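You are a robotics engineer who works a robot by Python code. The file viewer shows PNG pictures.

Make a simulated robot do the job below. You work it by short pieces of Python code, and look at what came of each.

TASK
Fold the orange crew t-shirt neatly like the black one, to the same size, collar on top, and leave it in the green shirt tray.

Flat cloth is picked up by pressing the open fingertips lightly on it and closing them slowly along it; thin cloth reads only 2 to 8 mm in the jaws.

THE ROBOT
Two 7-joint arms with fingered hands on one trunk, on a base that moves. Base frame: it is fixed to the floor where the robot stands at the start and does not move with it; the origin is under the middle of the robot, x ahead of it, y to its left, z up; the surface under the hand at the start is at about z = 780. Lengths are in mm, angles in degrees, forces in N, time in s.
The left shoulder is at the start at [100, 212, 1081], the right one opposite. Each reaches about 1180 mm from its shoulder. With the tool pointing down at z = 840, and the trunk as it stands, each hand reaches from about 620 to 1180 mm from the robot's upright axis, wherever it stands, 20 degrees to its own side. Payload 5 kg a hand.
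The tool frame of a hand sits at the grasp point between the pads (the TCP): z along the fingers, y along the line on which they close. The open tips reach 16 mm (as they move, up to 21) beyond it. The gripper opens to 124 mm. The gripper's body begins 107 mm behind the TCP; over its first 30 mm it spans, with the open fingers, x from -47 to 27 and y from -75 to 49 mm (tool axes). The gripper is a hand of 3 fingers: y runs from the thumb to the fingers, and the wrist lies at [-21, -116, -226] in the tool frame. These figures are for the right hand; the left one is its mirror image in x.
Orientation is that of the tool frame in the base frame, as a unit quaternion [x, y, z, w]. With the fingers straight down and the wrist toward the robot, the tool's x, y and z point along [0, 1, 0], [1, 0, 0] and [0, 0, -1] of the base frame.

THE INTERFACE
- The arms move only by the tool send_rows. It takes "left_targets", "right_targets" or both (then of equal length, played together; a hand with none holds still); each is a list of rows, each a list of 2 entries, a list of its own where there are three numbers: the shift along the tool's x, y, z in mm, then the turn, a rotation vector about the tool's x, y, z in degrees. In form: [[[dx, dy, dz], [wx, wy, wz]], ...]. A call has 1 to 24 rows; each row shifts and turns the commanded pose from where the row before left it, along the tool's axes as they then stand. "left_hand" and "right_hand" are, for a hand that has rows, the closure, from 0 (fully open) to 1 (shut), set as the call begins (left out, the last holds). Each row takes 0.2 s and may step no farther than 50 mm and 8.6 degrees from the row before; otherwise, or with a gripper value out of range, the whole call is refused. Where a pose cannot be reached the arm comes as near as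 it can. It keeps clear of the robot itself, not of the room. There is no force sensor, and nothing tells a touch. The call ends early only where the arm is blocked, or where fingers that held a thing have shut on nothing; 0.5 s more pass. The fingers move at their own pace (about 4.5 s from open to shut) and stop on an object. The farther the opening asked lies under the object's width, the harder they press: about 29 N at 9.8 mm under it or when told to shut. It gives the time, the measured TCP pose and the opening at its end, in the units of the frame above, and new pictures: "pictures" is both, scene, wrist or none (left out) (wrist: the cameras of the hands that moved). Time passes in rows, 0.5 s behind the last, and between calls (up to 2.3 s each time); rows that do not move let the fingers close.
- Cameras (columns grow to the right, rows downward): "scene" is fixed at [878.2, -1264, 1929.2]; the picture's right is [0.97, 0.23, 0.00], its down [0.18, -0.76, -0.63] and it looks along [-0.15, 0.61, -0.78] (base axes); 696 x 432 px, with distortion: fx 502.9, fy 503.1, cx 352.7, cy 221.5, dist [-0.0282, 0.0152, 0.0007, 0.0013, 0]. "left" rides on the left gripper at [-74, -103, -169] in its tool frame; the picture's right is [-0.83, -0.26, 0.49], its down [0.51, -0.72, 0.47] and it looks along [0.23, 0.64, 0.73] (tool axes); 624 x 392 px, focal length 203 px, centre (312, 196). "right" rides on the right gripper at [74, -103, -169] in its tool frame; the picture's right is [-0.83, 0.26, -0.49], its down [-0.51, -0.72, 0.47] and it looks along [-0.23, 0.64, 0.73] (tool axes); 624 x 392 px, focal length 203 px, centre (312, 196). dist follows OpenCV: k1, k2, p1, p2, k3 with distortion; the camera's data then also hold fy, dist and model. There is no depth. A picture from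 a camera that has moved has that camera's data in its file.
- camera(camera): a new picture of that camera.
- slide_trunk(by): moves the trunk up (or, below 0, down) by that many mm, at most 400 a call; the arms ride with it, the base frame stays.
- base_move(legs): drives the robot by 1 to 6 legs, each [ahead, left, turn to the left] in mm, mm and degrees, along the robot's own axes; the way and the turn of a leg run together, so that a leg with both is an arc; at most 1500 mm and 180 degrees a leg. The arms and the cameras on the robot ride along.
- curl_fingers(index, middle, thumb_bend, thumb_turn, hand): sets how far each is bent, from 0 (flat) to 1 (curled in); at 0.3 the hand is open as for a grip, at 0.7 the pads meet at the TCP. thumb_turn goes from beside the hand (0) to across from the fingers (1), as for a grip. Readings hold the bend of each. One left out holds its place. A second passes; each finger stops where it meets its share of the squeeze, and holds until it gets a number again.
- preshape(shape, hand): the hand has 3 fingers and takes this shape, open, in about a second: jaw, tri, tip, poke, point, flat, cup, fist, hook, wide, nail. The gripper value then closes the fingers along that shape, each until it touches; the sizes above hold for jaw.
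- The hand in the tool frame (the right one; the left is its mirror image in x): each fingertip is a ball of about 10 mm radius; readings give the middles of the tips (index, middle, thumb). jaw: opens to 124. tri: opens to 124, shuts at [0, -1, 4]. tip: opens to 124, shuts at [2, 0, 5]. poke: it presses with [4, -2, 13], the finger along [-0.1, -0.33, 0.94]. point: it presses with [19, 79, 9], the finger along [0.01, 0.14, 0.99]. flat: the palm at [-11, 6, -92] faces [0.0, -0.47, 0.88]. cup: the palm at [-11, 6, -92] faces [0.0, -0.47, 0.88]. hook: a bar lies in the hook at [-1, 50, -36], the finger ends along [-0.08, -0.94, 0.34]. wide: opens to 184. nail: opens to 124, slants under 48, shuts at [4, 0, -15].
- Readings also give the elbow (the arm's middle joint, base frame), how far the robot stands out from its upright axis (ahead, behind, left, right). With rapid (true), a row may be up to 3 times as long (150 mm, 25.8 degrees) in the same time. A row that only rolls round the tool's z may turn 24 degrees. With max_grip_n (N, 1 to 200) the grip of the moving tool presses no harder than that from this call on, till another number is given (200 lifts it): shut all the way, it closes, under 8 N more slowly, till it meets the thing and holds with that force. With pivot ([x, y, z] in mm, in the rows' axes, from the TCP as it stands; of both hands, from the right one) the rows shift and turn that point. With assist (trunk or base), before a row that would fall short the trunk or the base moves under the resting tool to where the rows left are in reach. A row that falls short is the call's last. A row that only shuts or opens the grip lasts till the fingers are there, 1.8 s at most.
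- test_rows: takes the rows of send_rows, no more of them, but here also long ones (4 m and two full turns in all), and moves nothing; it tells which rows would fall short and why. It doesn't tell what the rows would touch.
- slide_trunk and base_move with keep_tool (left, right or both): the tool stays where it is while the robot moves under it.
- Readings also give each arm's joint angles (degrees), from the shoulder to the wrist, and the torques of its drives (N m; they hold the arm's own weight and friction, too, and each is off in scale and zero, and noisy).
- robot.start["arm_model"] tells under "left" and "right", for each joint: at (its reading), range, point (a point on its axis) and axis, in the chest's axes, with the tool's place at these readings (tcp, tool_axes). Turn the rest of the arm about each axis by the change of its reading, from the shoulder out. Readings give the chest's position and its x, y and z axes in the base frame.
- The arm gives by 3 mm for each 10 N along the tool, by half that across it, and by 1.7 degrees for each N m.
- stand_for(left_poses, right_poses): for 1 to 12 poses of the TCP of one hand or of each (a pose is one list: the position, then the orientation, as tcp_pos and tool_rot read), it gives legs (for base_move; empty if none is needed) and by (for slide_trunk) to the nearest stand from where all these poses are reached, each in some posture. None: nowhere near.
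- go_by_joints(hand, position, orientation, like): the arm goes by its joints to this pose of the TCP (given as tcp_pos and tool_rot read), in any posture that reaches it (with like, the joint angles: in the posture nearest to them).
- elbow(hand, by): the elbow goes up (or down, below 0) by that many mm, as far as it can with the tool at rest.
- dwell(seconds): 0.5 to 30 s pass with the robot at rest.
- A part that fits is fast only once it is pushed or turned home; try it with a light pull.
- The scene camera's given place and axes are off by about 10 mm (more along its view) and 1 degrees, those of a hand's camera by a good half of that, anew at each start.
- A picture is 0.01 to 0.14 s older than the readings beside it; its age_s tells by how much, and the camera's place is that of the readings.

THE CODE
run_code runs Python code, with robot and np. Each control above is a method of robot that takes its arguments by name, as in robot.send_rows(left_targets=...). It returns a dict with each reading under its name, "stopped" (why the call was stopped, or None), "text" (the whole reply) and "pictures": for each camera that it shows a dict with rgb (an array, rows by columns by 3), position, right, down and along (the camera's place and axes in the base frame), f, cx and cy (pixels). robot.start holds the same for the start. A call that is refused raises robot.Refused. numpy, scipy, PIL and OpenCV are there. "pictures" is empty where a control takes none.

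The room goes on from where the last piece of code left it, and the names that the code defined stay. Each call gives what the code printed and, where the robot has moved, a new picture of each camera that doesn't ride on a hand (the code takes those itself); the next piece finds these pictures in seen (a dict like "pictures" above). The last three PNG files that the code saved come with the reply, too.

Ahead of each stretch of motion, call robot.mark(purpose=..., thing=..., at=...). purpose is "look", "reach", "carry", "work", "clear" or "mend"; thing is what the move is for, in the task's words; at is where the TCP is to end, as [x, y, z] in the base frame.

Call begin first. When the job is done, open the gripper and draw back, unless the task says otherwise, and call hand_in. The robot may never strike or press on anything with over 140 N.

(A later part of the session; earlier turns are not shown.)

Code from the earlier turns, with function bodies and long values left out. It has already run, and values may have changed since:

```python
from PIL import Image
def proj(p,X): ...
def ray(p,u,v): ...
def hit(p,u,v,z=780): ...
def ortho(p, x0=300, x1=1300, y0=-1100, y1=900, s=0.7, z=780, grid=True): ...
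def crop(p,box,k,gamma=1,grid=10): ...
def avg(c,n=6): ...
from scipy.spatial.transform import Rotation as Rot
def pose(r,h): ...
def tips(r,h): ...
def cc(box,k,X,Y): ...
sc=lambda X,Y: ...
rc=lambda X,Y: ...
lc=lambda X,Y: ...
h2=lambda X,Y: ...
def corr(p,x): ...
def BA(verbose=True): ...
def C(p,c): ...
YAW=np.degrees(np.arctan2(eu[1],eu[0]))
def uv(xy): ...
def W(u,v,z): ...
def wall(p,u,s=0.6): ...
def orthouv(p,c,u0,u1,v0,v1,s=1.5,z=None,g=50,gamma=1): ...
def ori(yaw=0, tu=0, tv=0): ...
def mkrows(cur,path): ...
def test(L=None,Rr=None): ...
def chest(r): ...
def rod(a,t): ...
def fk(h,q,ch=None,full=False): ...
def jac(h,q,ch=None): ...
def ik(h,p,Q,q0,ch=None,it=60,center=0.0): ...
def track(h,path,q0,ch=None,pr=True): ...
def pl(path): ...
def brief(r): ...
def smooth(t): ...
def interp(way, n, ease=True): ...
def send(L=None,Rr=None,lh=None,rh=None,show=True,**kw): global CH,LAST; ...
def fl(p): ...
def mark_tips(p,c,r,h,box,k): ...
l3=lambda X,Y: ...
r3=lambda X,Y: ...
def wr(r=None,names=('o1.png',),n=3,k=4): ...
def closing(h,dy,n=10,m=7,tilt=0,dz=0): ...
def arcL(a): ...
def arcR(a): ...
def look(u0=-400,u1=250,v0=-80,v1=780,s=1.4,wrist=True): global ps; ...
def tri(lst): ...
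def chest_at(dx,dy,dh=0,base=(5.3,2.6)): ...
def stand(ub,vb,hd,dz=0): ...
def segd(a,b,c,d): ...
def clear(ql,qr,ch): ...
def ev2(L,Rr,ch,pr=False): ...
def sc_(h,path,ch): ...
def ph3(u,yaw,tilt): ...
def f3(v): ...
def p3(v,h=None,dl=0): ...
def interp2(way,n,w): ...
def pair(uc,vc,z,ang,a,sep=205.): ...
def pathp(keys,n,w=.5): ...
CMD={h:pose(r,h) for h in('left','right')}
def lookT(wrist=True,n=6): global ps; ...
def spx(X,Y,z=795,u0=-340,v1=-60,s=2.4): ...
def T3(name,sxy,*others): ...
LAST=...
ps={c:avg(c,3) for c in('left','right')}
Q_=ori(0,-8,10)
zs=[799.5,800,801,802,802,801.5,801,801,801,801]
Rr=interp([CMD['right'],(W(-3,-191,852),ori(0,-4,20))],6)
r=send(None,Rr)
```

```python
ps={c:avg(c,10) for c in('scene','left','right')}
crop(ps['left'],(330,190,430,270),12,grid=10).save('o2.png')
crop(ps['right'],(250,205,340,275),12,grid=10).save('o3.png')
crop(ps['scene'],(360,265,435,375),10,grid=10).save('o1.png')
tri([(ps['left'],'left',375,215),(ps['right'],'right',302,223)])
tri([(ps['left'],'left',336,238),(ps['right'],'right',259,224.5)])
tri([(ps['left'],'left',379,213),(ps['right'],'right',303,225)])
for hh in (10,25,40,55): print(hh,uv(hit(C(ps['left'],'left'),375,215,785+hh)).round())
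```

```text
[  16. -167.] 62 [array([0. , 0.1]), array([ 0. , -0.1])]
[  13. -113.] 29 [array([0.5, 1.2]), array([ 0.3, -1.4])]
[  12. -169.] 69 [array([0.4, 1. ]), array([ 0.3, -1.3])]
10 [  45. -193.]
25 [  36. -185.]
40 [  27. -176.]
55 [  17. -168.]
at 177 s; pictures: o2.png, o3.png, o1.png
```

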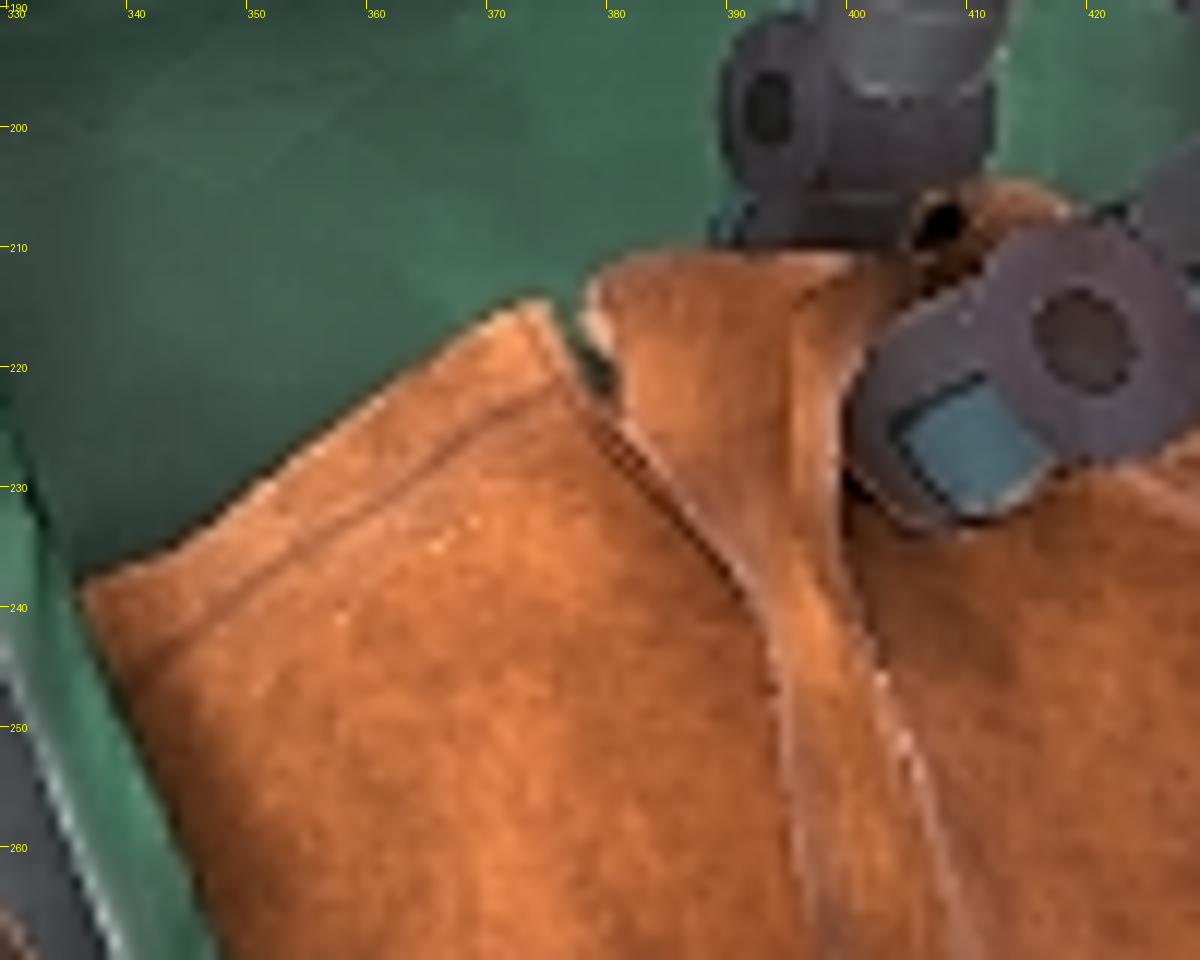

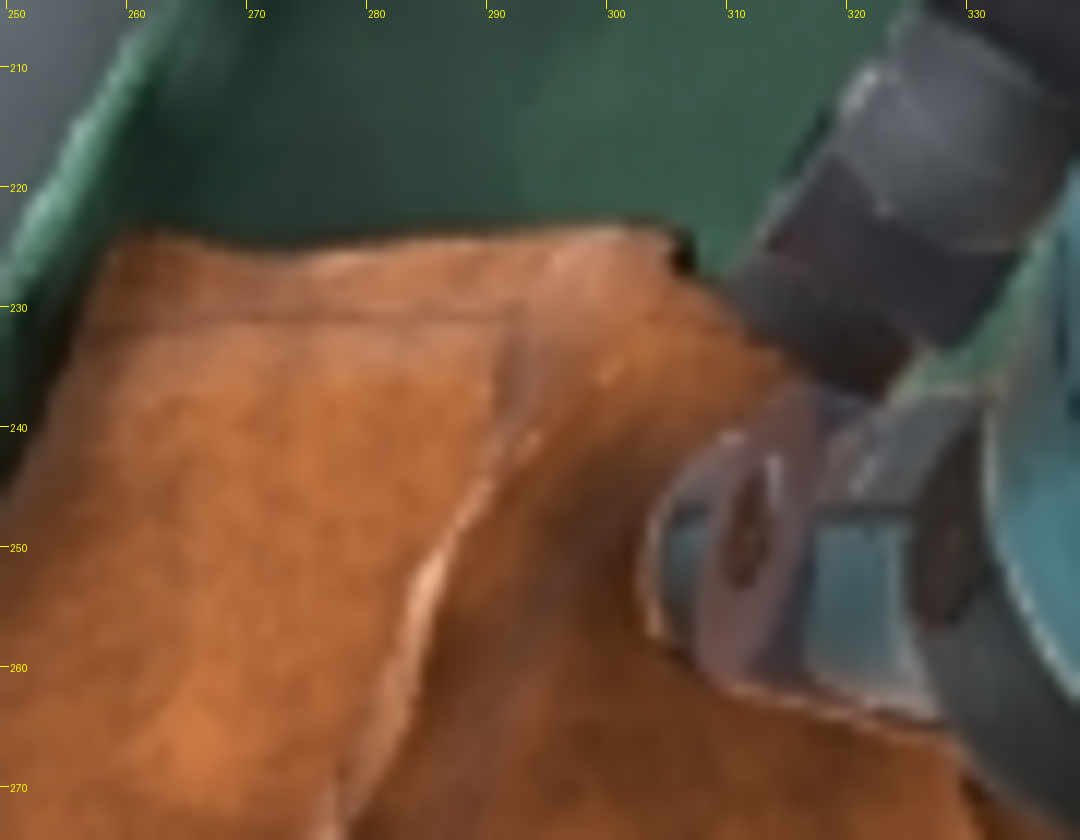

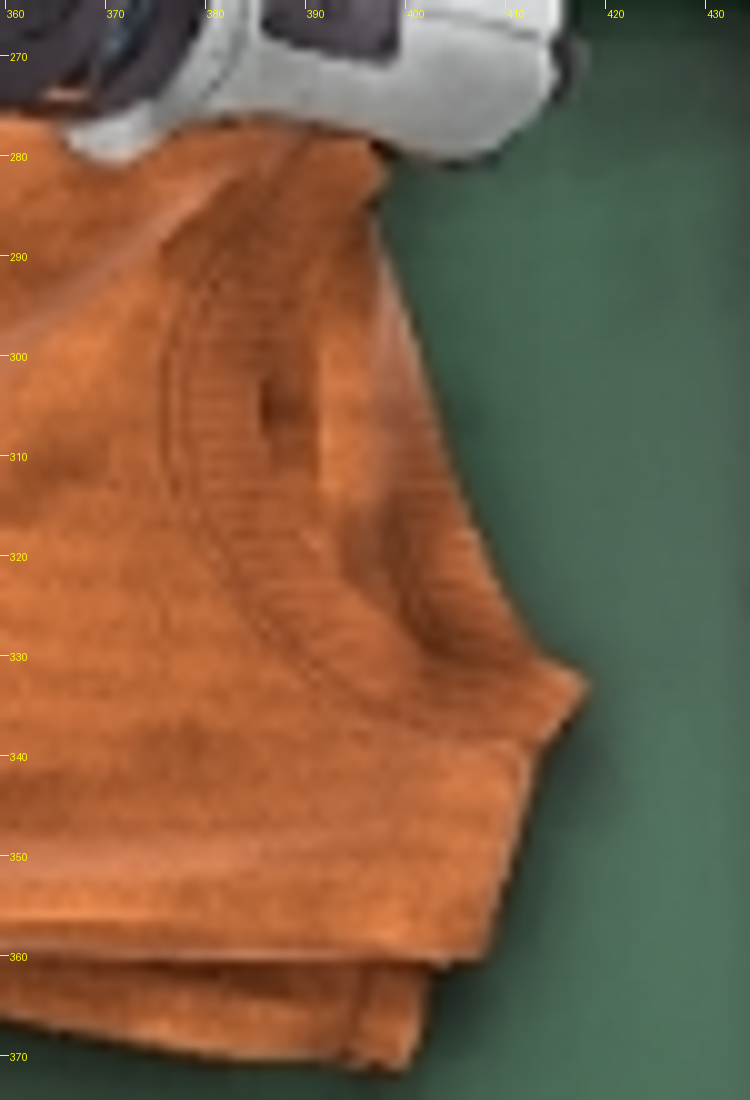

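```python
pA=dict(ps)
Rr=interp([CMD['right'],(W(-12,-215,884),ori(0,-2,30))],5)
robot.mark(purpose='mend',thing='orange crew t-shirt',at=fl(Rr[-1][0]))
r=send(None,Rr)
lookT(n=8)
crop(ps['left'],(315,130,515,330),5,grid=20).save('o2.png')
crop(ps['right'],(200,170,400,370),5,grid=20).save('o3.png')
```

```text
left uvz [-14.2 -63.7] 885.1 dev [0.8 1.3 0.1] 0.3 w 54.5 bend [0.52, 0.93, 0.54, 1.0] 
   tips [[-0.3, 37.2, 4.5], [12.9, -4.2, -57.0], [-0.2, -38.8, 4.0]] 
   q [103.8, 62.2, -80.0, 102.9, 64.2, -42.0, 66.6] tq [33.09, 8.44, 19.24, 3.31, -0.4, 1.25, 0.27] elb [280.0, -57.9, 1103.9]
right uvz [ -10.7 -214.8] 883.4 dev [ 1.3  0.2 -0.6] 0.2 w 0.0 bend [0.66, 1.0, 0.69, 1.0] 
   tips [[2.5, 8.5, 6.1], [-13.4, -2.1, -70.8], [0.6, -12.6, 3.2]] 
   q [116.1, 29.3, -94.7, 90.0, 66.4, -41.0, 72.7] tq [46.8, 2.16, 18.68, 0.01, -0.27, 1.49, 0.18] elb [477.9, -1089.0, 1131.0]
stopped None t 178.8 chest [24.8, -678.5, 1186.1]
at 179 s; pictures: scene, o1.png, o2.png, o3.png
```

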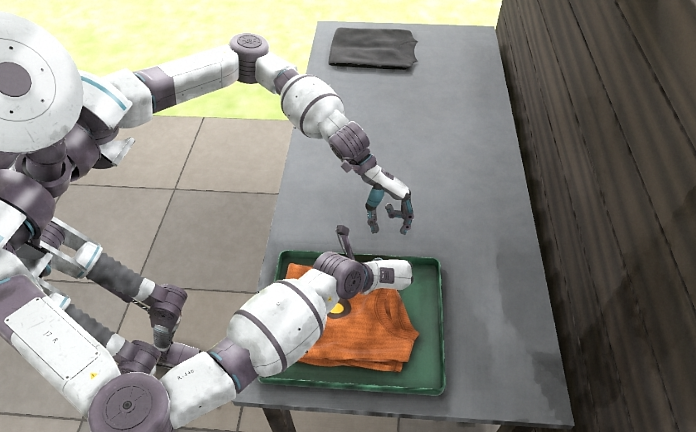

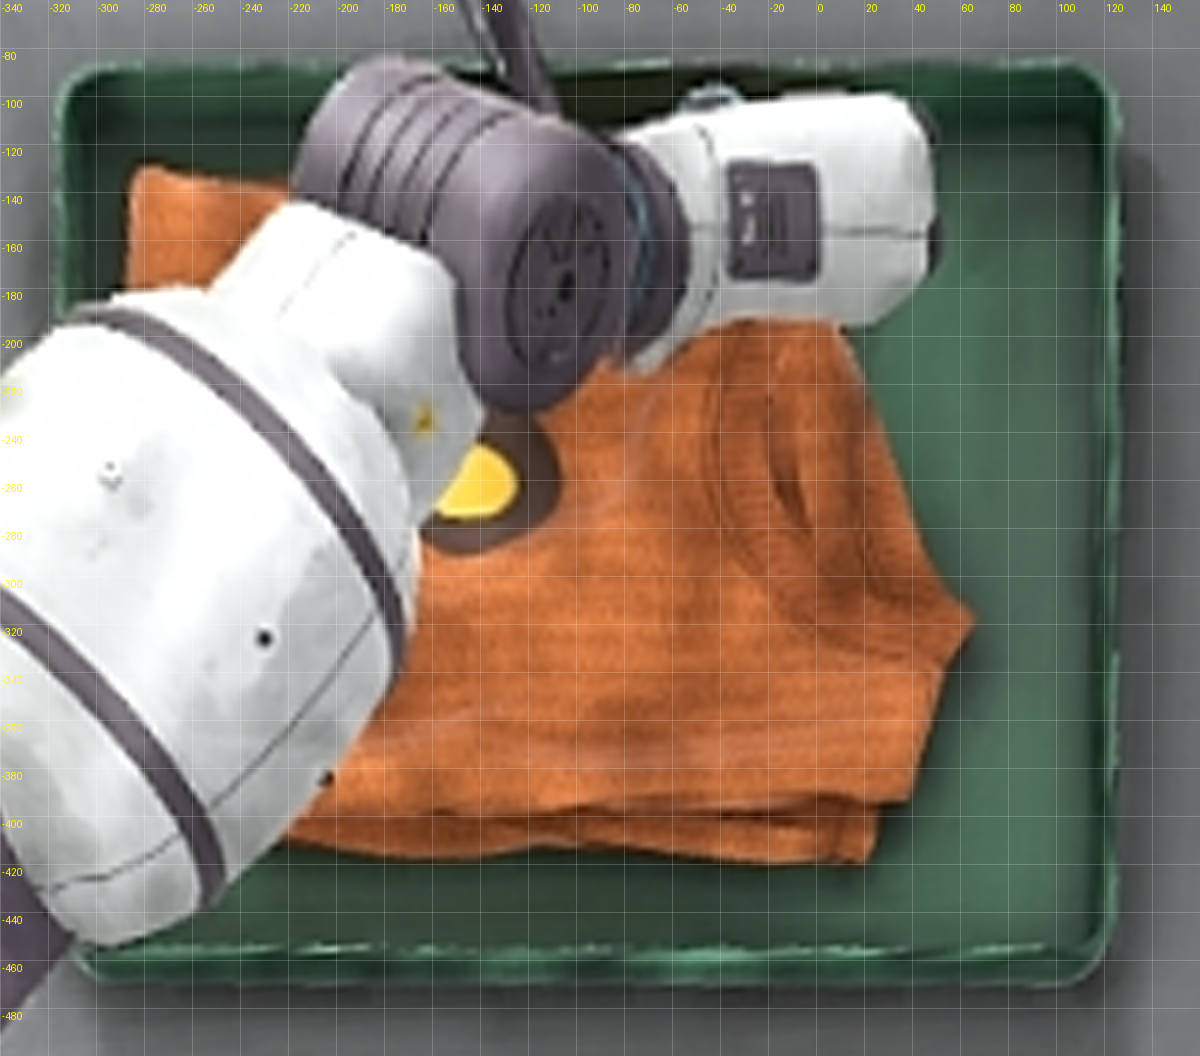

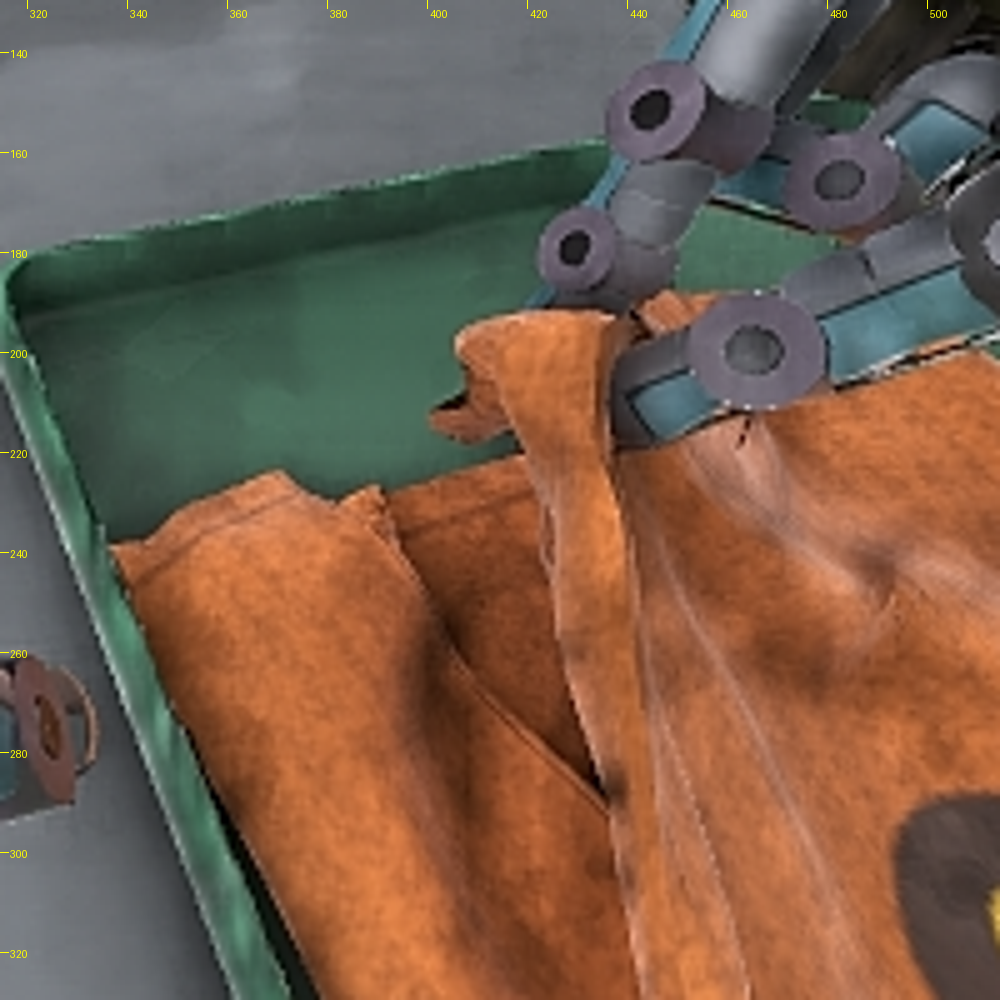

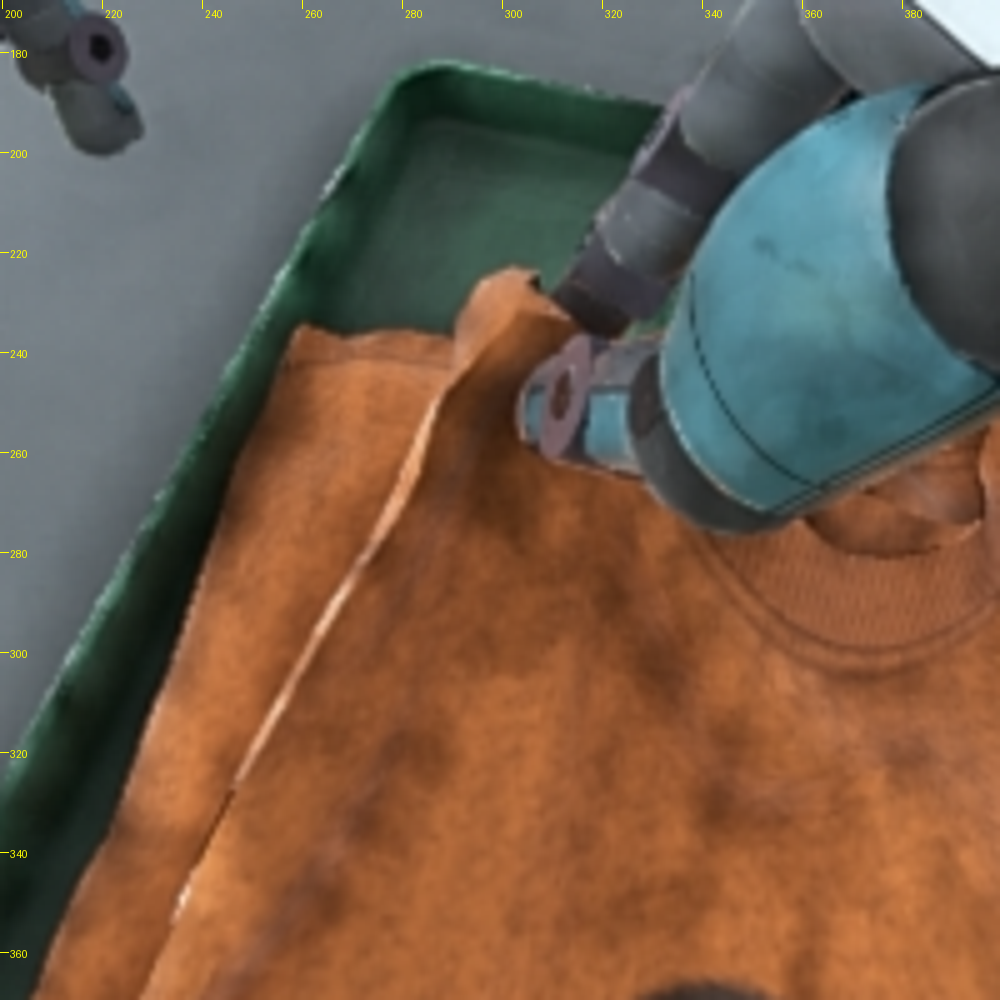

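```python
crop(ps['left'],(325,195,465,375),6,grid=10).save('o2.png')
orthouv(ps['left'],'left',-200,60,-290,-90,s=4.5,z=795,g=20,gamma=.8).save('o1.png')
q=C(ps['left'],'left')
for nm,(x,y),hh in (('free corner',(390,227),14),('free edge',(405,260),10),('free edge2',(436,292),10),('arch',(370,224),35),('bottom hem',(393,228),6),('bottom hem2',(418,221),6),('crease corner',(336,238),22)):
    print(nm,[uv(hit(q,x,y,785+h_)).round().tolist() for h_ in (hh-6,hh,hh+8)])
print(np.r_[uv(q['position']),q['position'][2]])
orthouv(ps['right'],'right',-300,60,-290,-90,s=3.3,z=795,g=20,gamma=.8).save('o3.png')
```

```text
free corner [[18.0, -206.0], [15.0, -202.0], [11.0, -197.0]]
free edge [[-35.0, -200.0], [-37.0, -196.0], [-39.0, -192.0]]
free edge2 [[-83.0, -214.0], [-84.0, -210.0], [-85.0, -205.0]]
arch [[20.0, -167.0], [17.0, -164.0], [12.0, -160.0]]
bottom hem [[19.0, -214.0], [16.0, -210.0], [12.0, -205.0]]
bottom hem2 [[20.0, -261.0], [17.0, -256.0], [13.0, -250.0]]
crease corner [[19.0, -115.0], [16.0, -113.0], [11.0, -111.0]]
[-120.47056269  -41.46611695 1064.51758828]
at 179 s; pictures: o2.png, o1.png, o3.png
```

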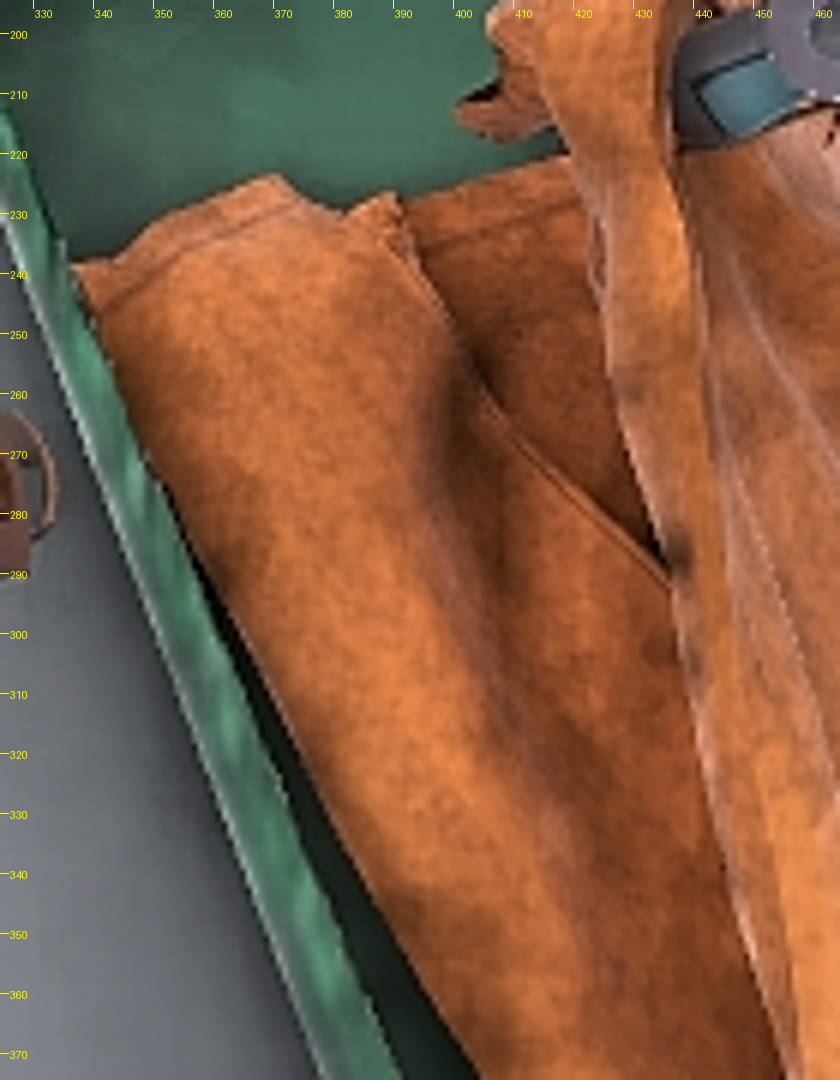

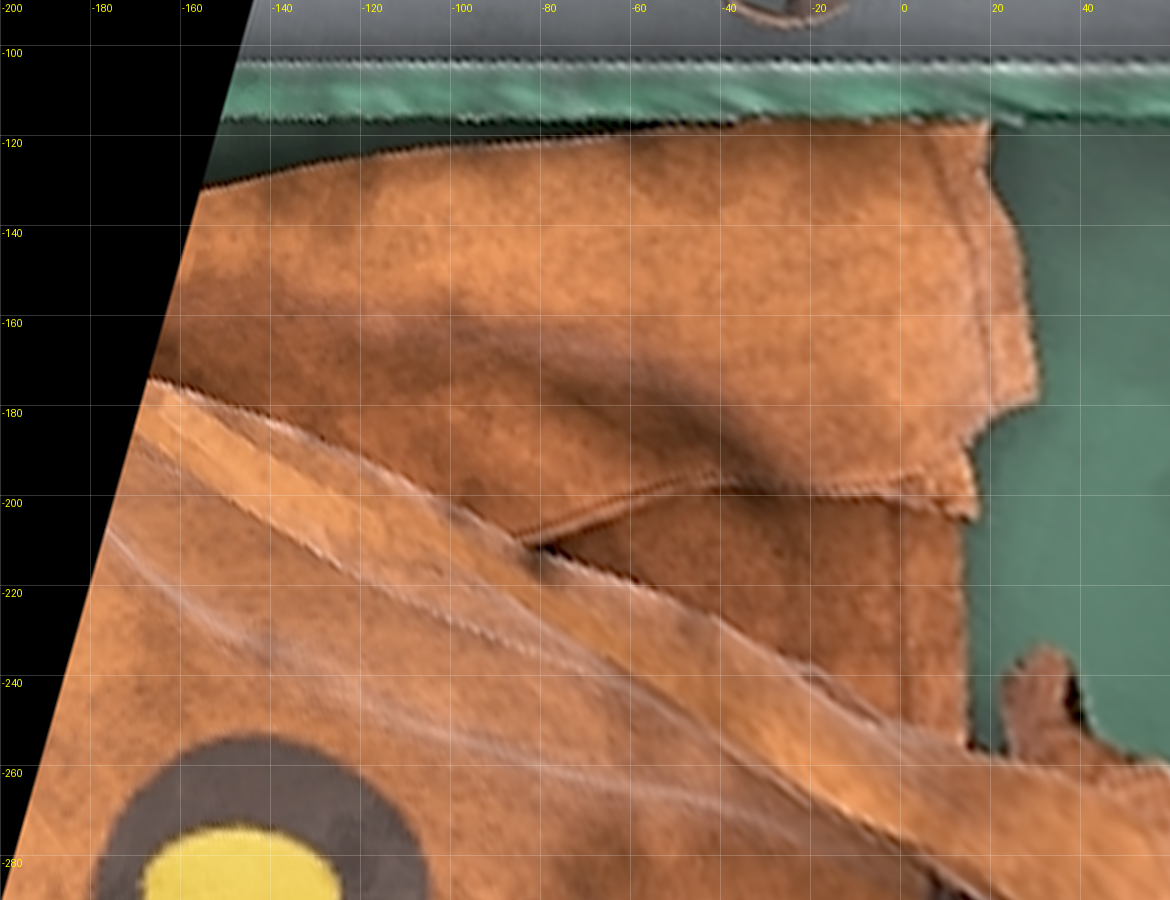

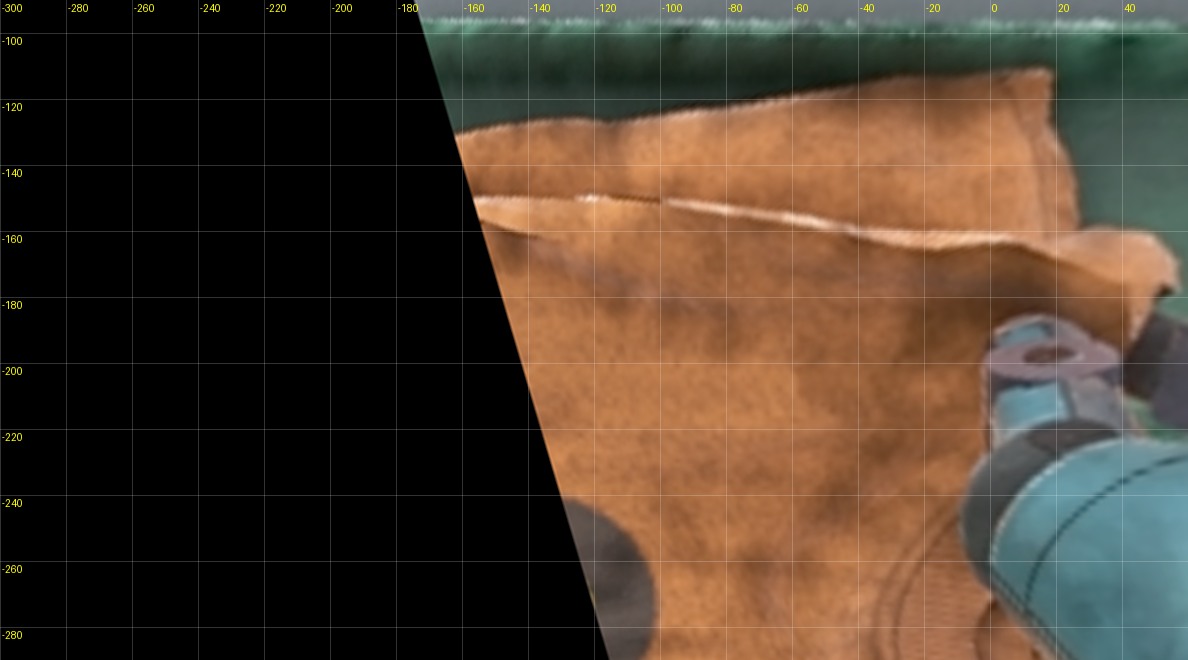

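```python
def oriZY(z,y):
    z=np.array(z,float);z/=np.linalg.norm(z); y=np.array(y,float); y-=z*(y@z); y/=np.linalg.norm(y)
    return Rot.from_euler('z',YAW,degrees=True)*Rot.from_matrix(np.c_[np.cross(y,z),y,z])
QS=oriZY((-.5,-.497,-.709),(.817,0,-.576))
pB=dict(ps)
L=interp([CMD['left'],(W(28,-118,872),oriZY((-.33,-.5,-.8),(.92,0,-.38))),(W(36,-150,842),QS),(W(32,-157,828),QS)],10)
t=test(L,None)
if 'short' not in t['text']:
    robot.mark(purpose='mend',thing='orange crew t-shirt',at=fl(L[-1][0]))
    r=send(L,None,lh=.73)
    for h in('left',): print(h,[np.round(np.r_[uv(t),t[2]],1) for t in tips(r,h)])
    lookT(n=8)
```

```text
every row is in reach
left fingertips at the last pose, as now bent (base frame): [[865.0, -507.0, 803.0], [852.0, -466.0, 865.0], [804.0, -516.0, 847.0]]
left uvz [  32.1 -156. ] 827.0 dev [ 0.1  1.  -1. ] 0.2 w 32.4 bend [0.59, 0.93, 0.6, 1.0] 
   tips [[-0.5, 26.3, 5.9], [12.9, -4.2, -57.0], [0.7, -28.1, 4.4]] 
   q [107.5, 38.0, -81.7, 67.7, 96.4, -67.2, 51.3] tq [45.49, 5.32, 16.86, 3.62, 0.43, 0.72, 0.25] elb [425.0, -195.9, 1084.8]
right uvz [ -11.1 -214.5] 883.2 dev [ 0.9  0.5 -0.8] 0.2 w 0.0 bend [0.66, 1.0, 0.69, 1.0] 
   tips [[2.5, 8.5, 6.1], [-13.4, -2.1, -70.8], [0.6, -12.6, 3.2]] 
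   q [116.0, 29.3, -94.7, 89.9, 66.4, -41.0, 72.7] tq [47.88, 3.14, 18.32, 0.34, -0.18, 1.39, 0.2] elb [478.0, -1088.2, 1132.2]
stopped None t 181.5 chest [24.5, -678.4, 1186.6]
left [array([  50.8, -159.4,  807.9]), array([  53.5, -116.4,  864.5]), array([   6.7, -157.5,  839.8])]
at 182 s; pictures: scene, o1.png, o2.png, o3.png
```

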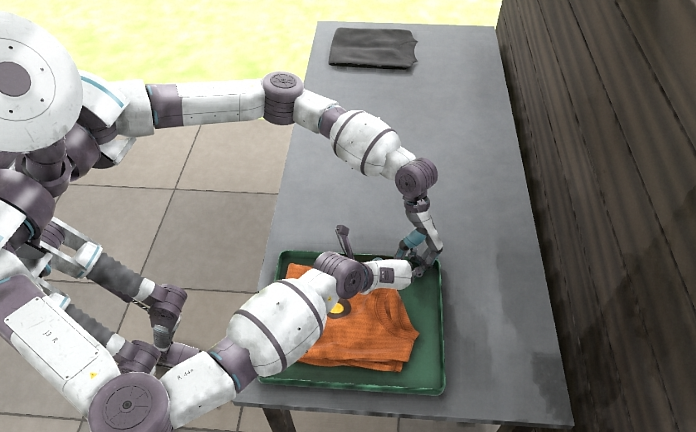

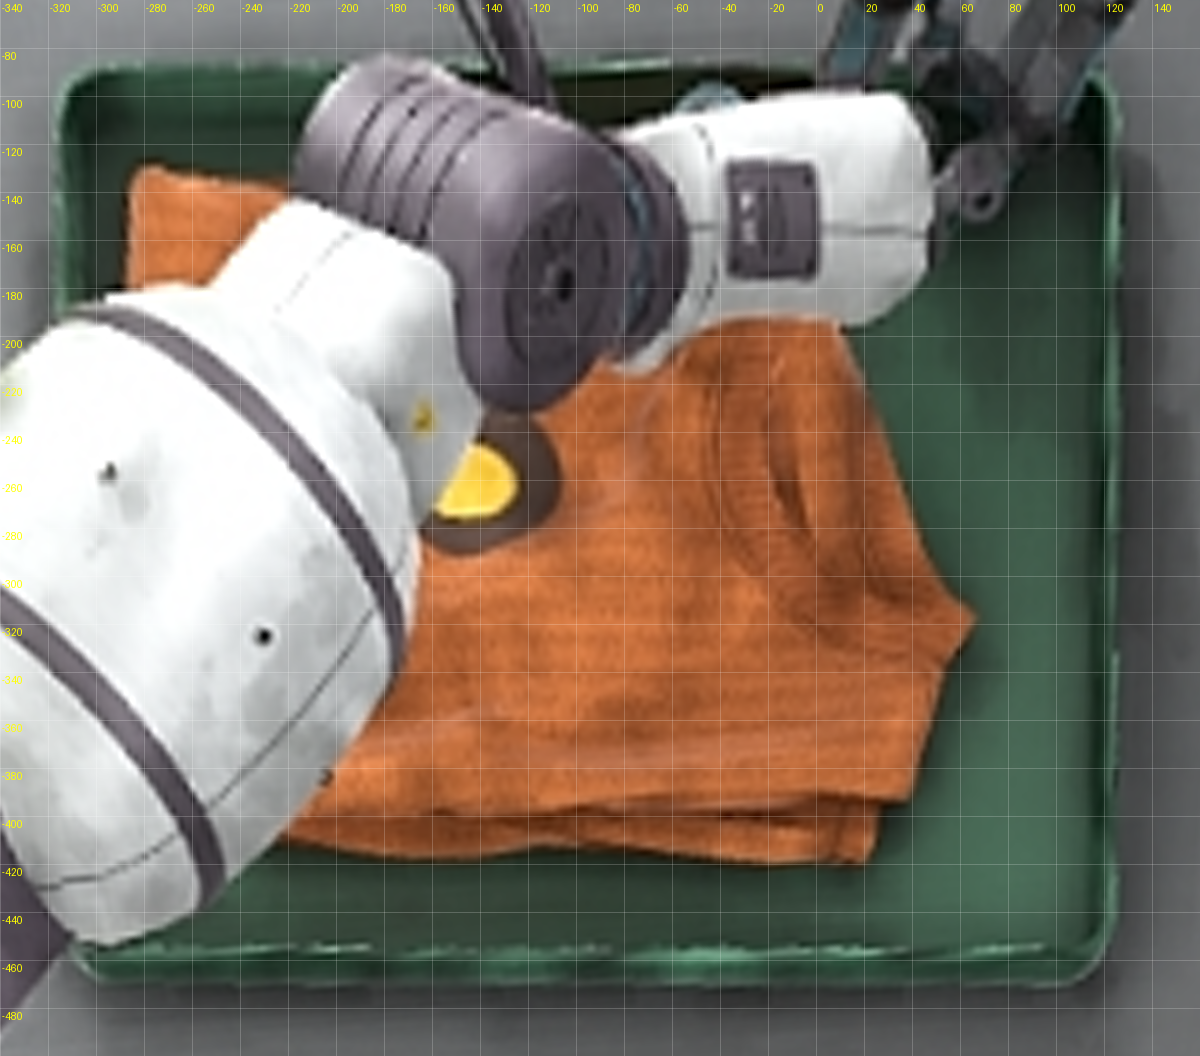

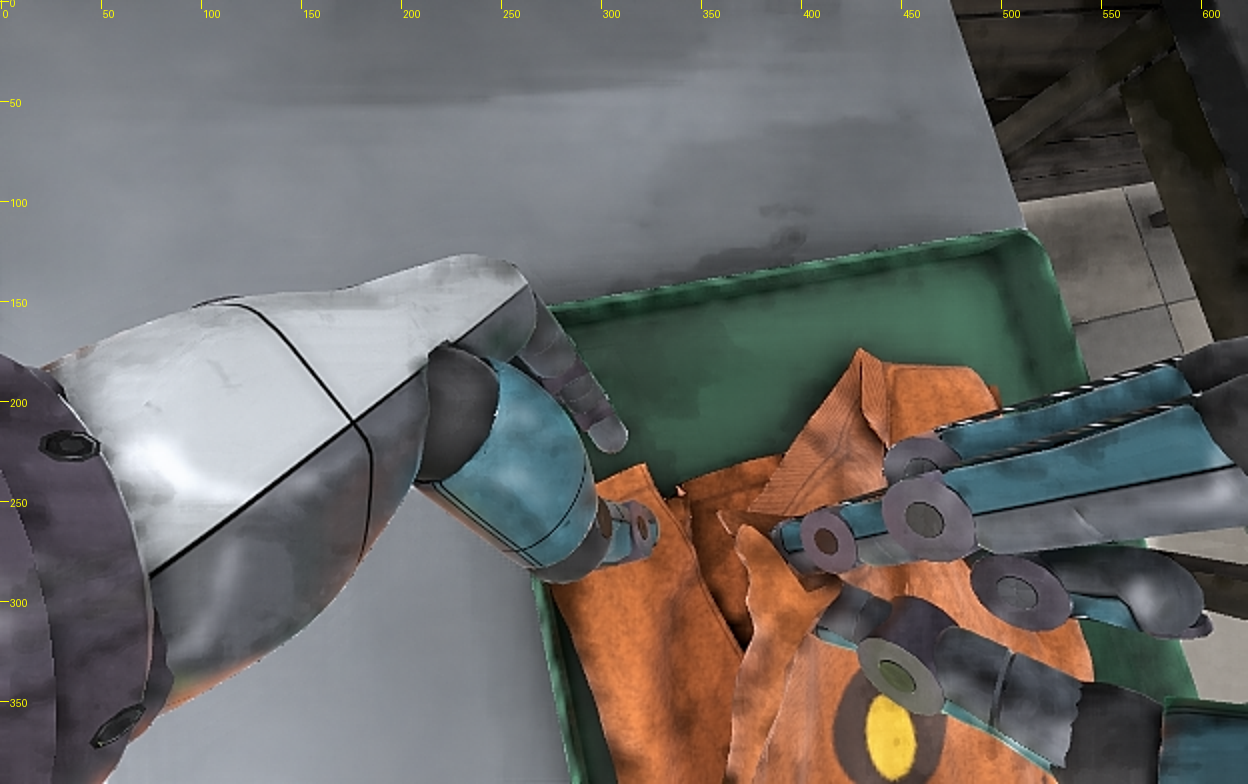

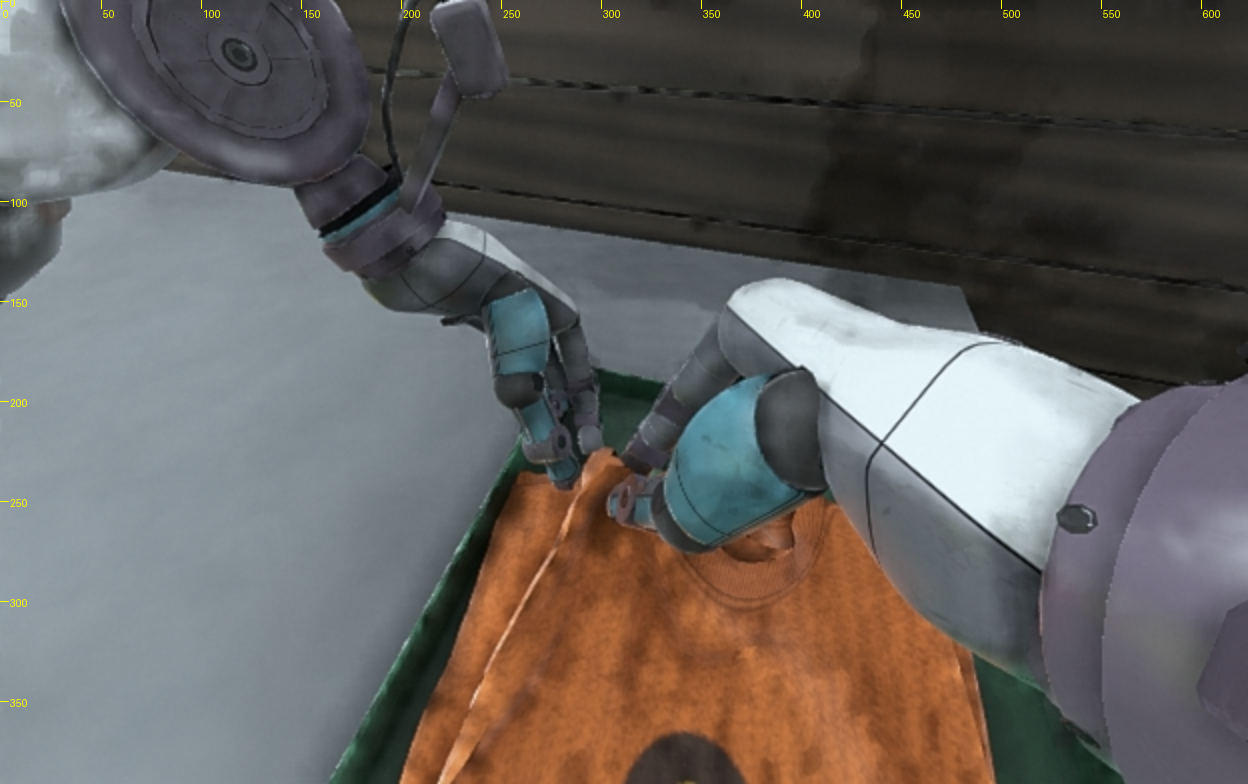

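```python
print(LAST['clock'], {h:(np.r_[uv(CMD[h][0]),CMD[h][0][2]].round(1)) for h in CMD})
ps={c:avg(c,8) for c in('scene','left','right')}
crop(ps['left'],(270,195,410,335),7,grid=10).save('o2.png')
crop(ps['right'],(230,180,330,280),9,grid=10).save('o3.png')
print('arch peak',end=' '); tri([(pB['left'],'left',370,223.5),(ps['left'],'left',322,232)])
print('free corner',end=' '); tri([(pB['left'],'left',390,227),(ps['left'],'left',340,243)])
```

```text
181.5 {'left': array([  32., -157.,  828.]), 'right': array([ -12., -215.,  884.])}
arch peak [  29. -177.] 19 [array([0.9, 0. ]), array([-1.1, -0.3])]
free corner [  12. -195.] 27 [array([-1.2,  0. ]), array([1.5, 0.4])]
at 182 s; pictures: o2.png, o3.png
```

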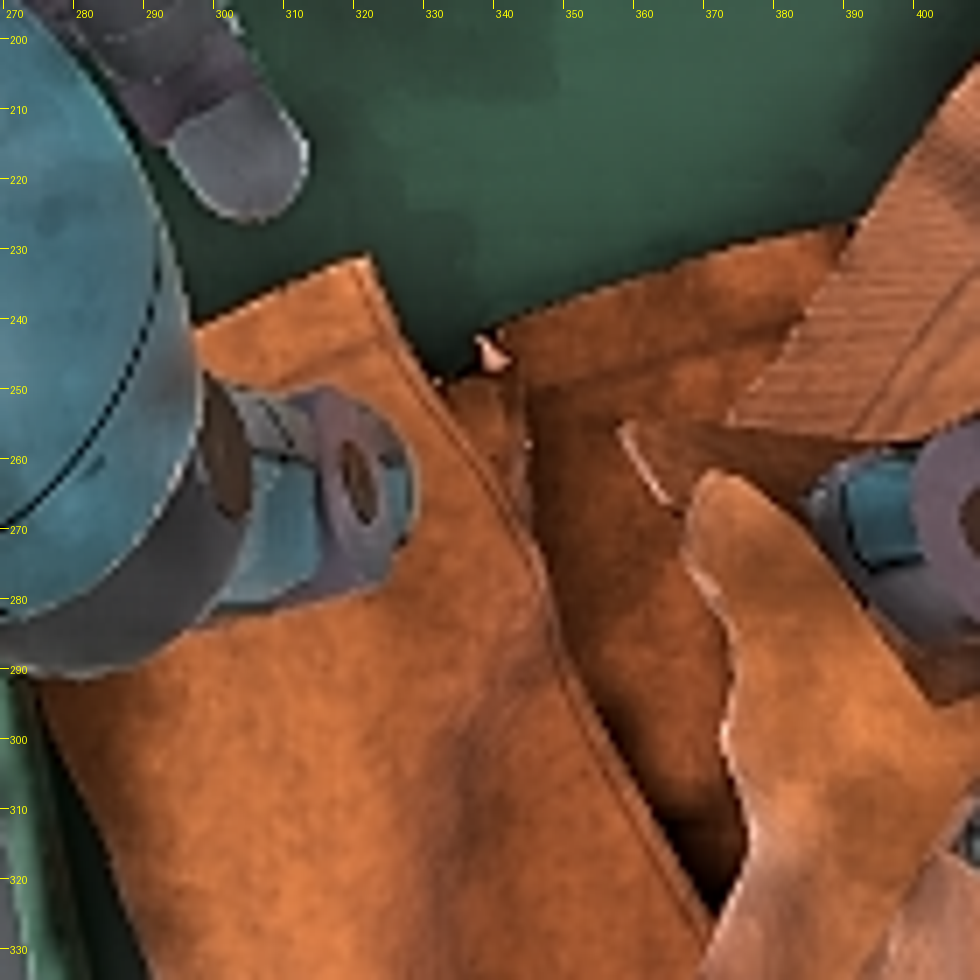

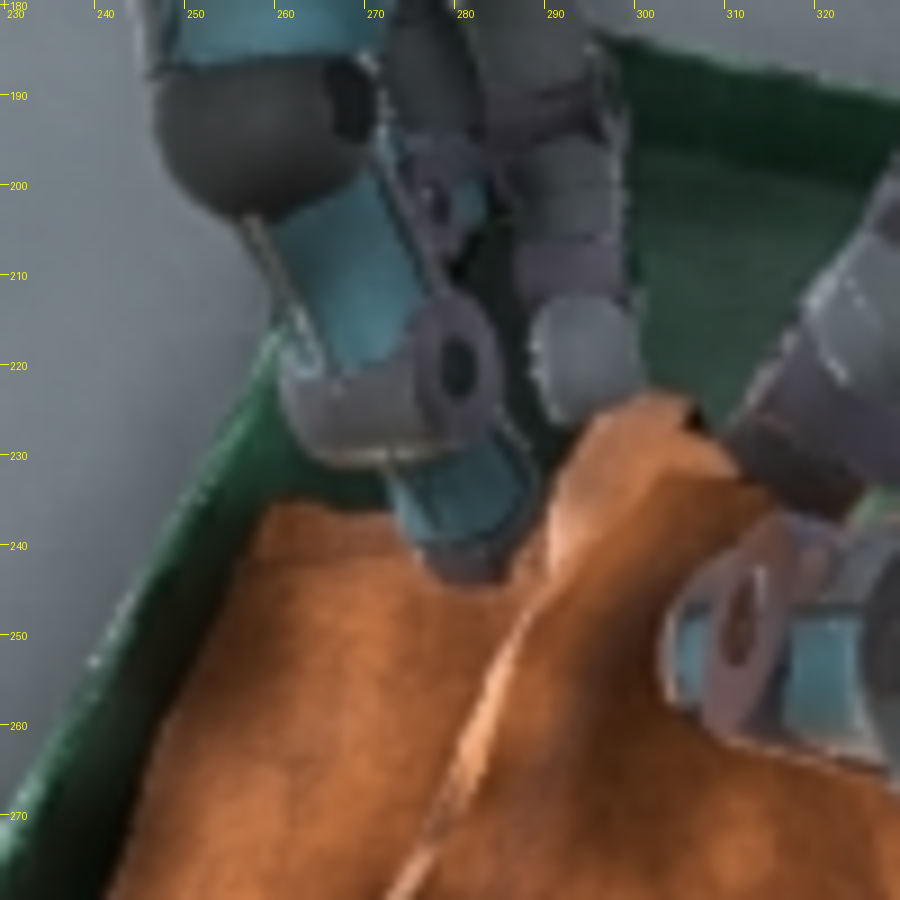

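```python
ps['left']=avg('left',14)
crop(ps['left'],(290,215,370,295),13,grid=10).save('o2.png')
crop(pB['left'],(330,205,420,285),12,grid=10).save('o3.png')
A_=C(pB['left'],'left'); B_=C(ps['left'],'left')
print(np.r_[uv(B_['position']),B_['position'][2]].round())
ims=[]
for z in (792,802,812):
    a=np.array(orthouv(pB['left'],'left',-60,50,-270,-110,s=3.6,z=z,g=20,gamma=.8)); b=np.array(orthouv(ps['left'],'left',-60,50,-270,-110,s=3.6,z=z,g=20,gamma=.8))
    ims.append(np.vstack([a,b]))
Image.fromarray(np.hstack(ims)).save('o1.png')
```

```text
[  49. -134. 1035.]
at 182 s; pictures: o2.png, o3.png, o1.png
```

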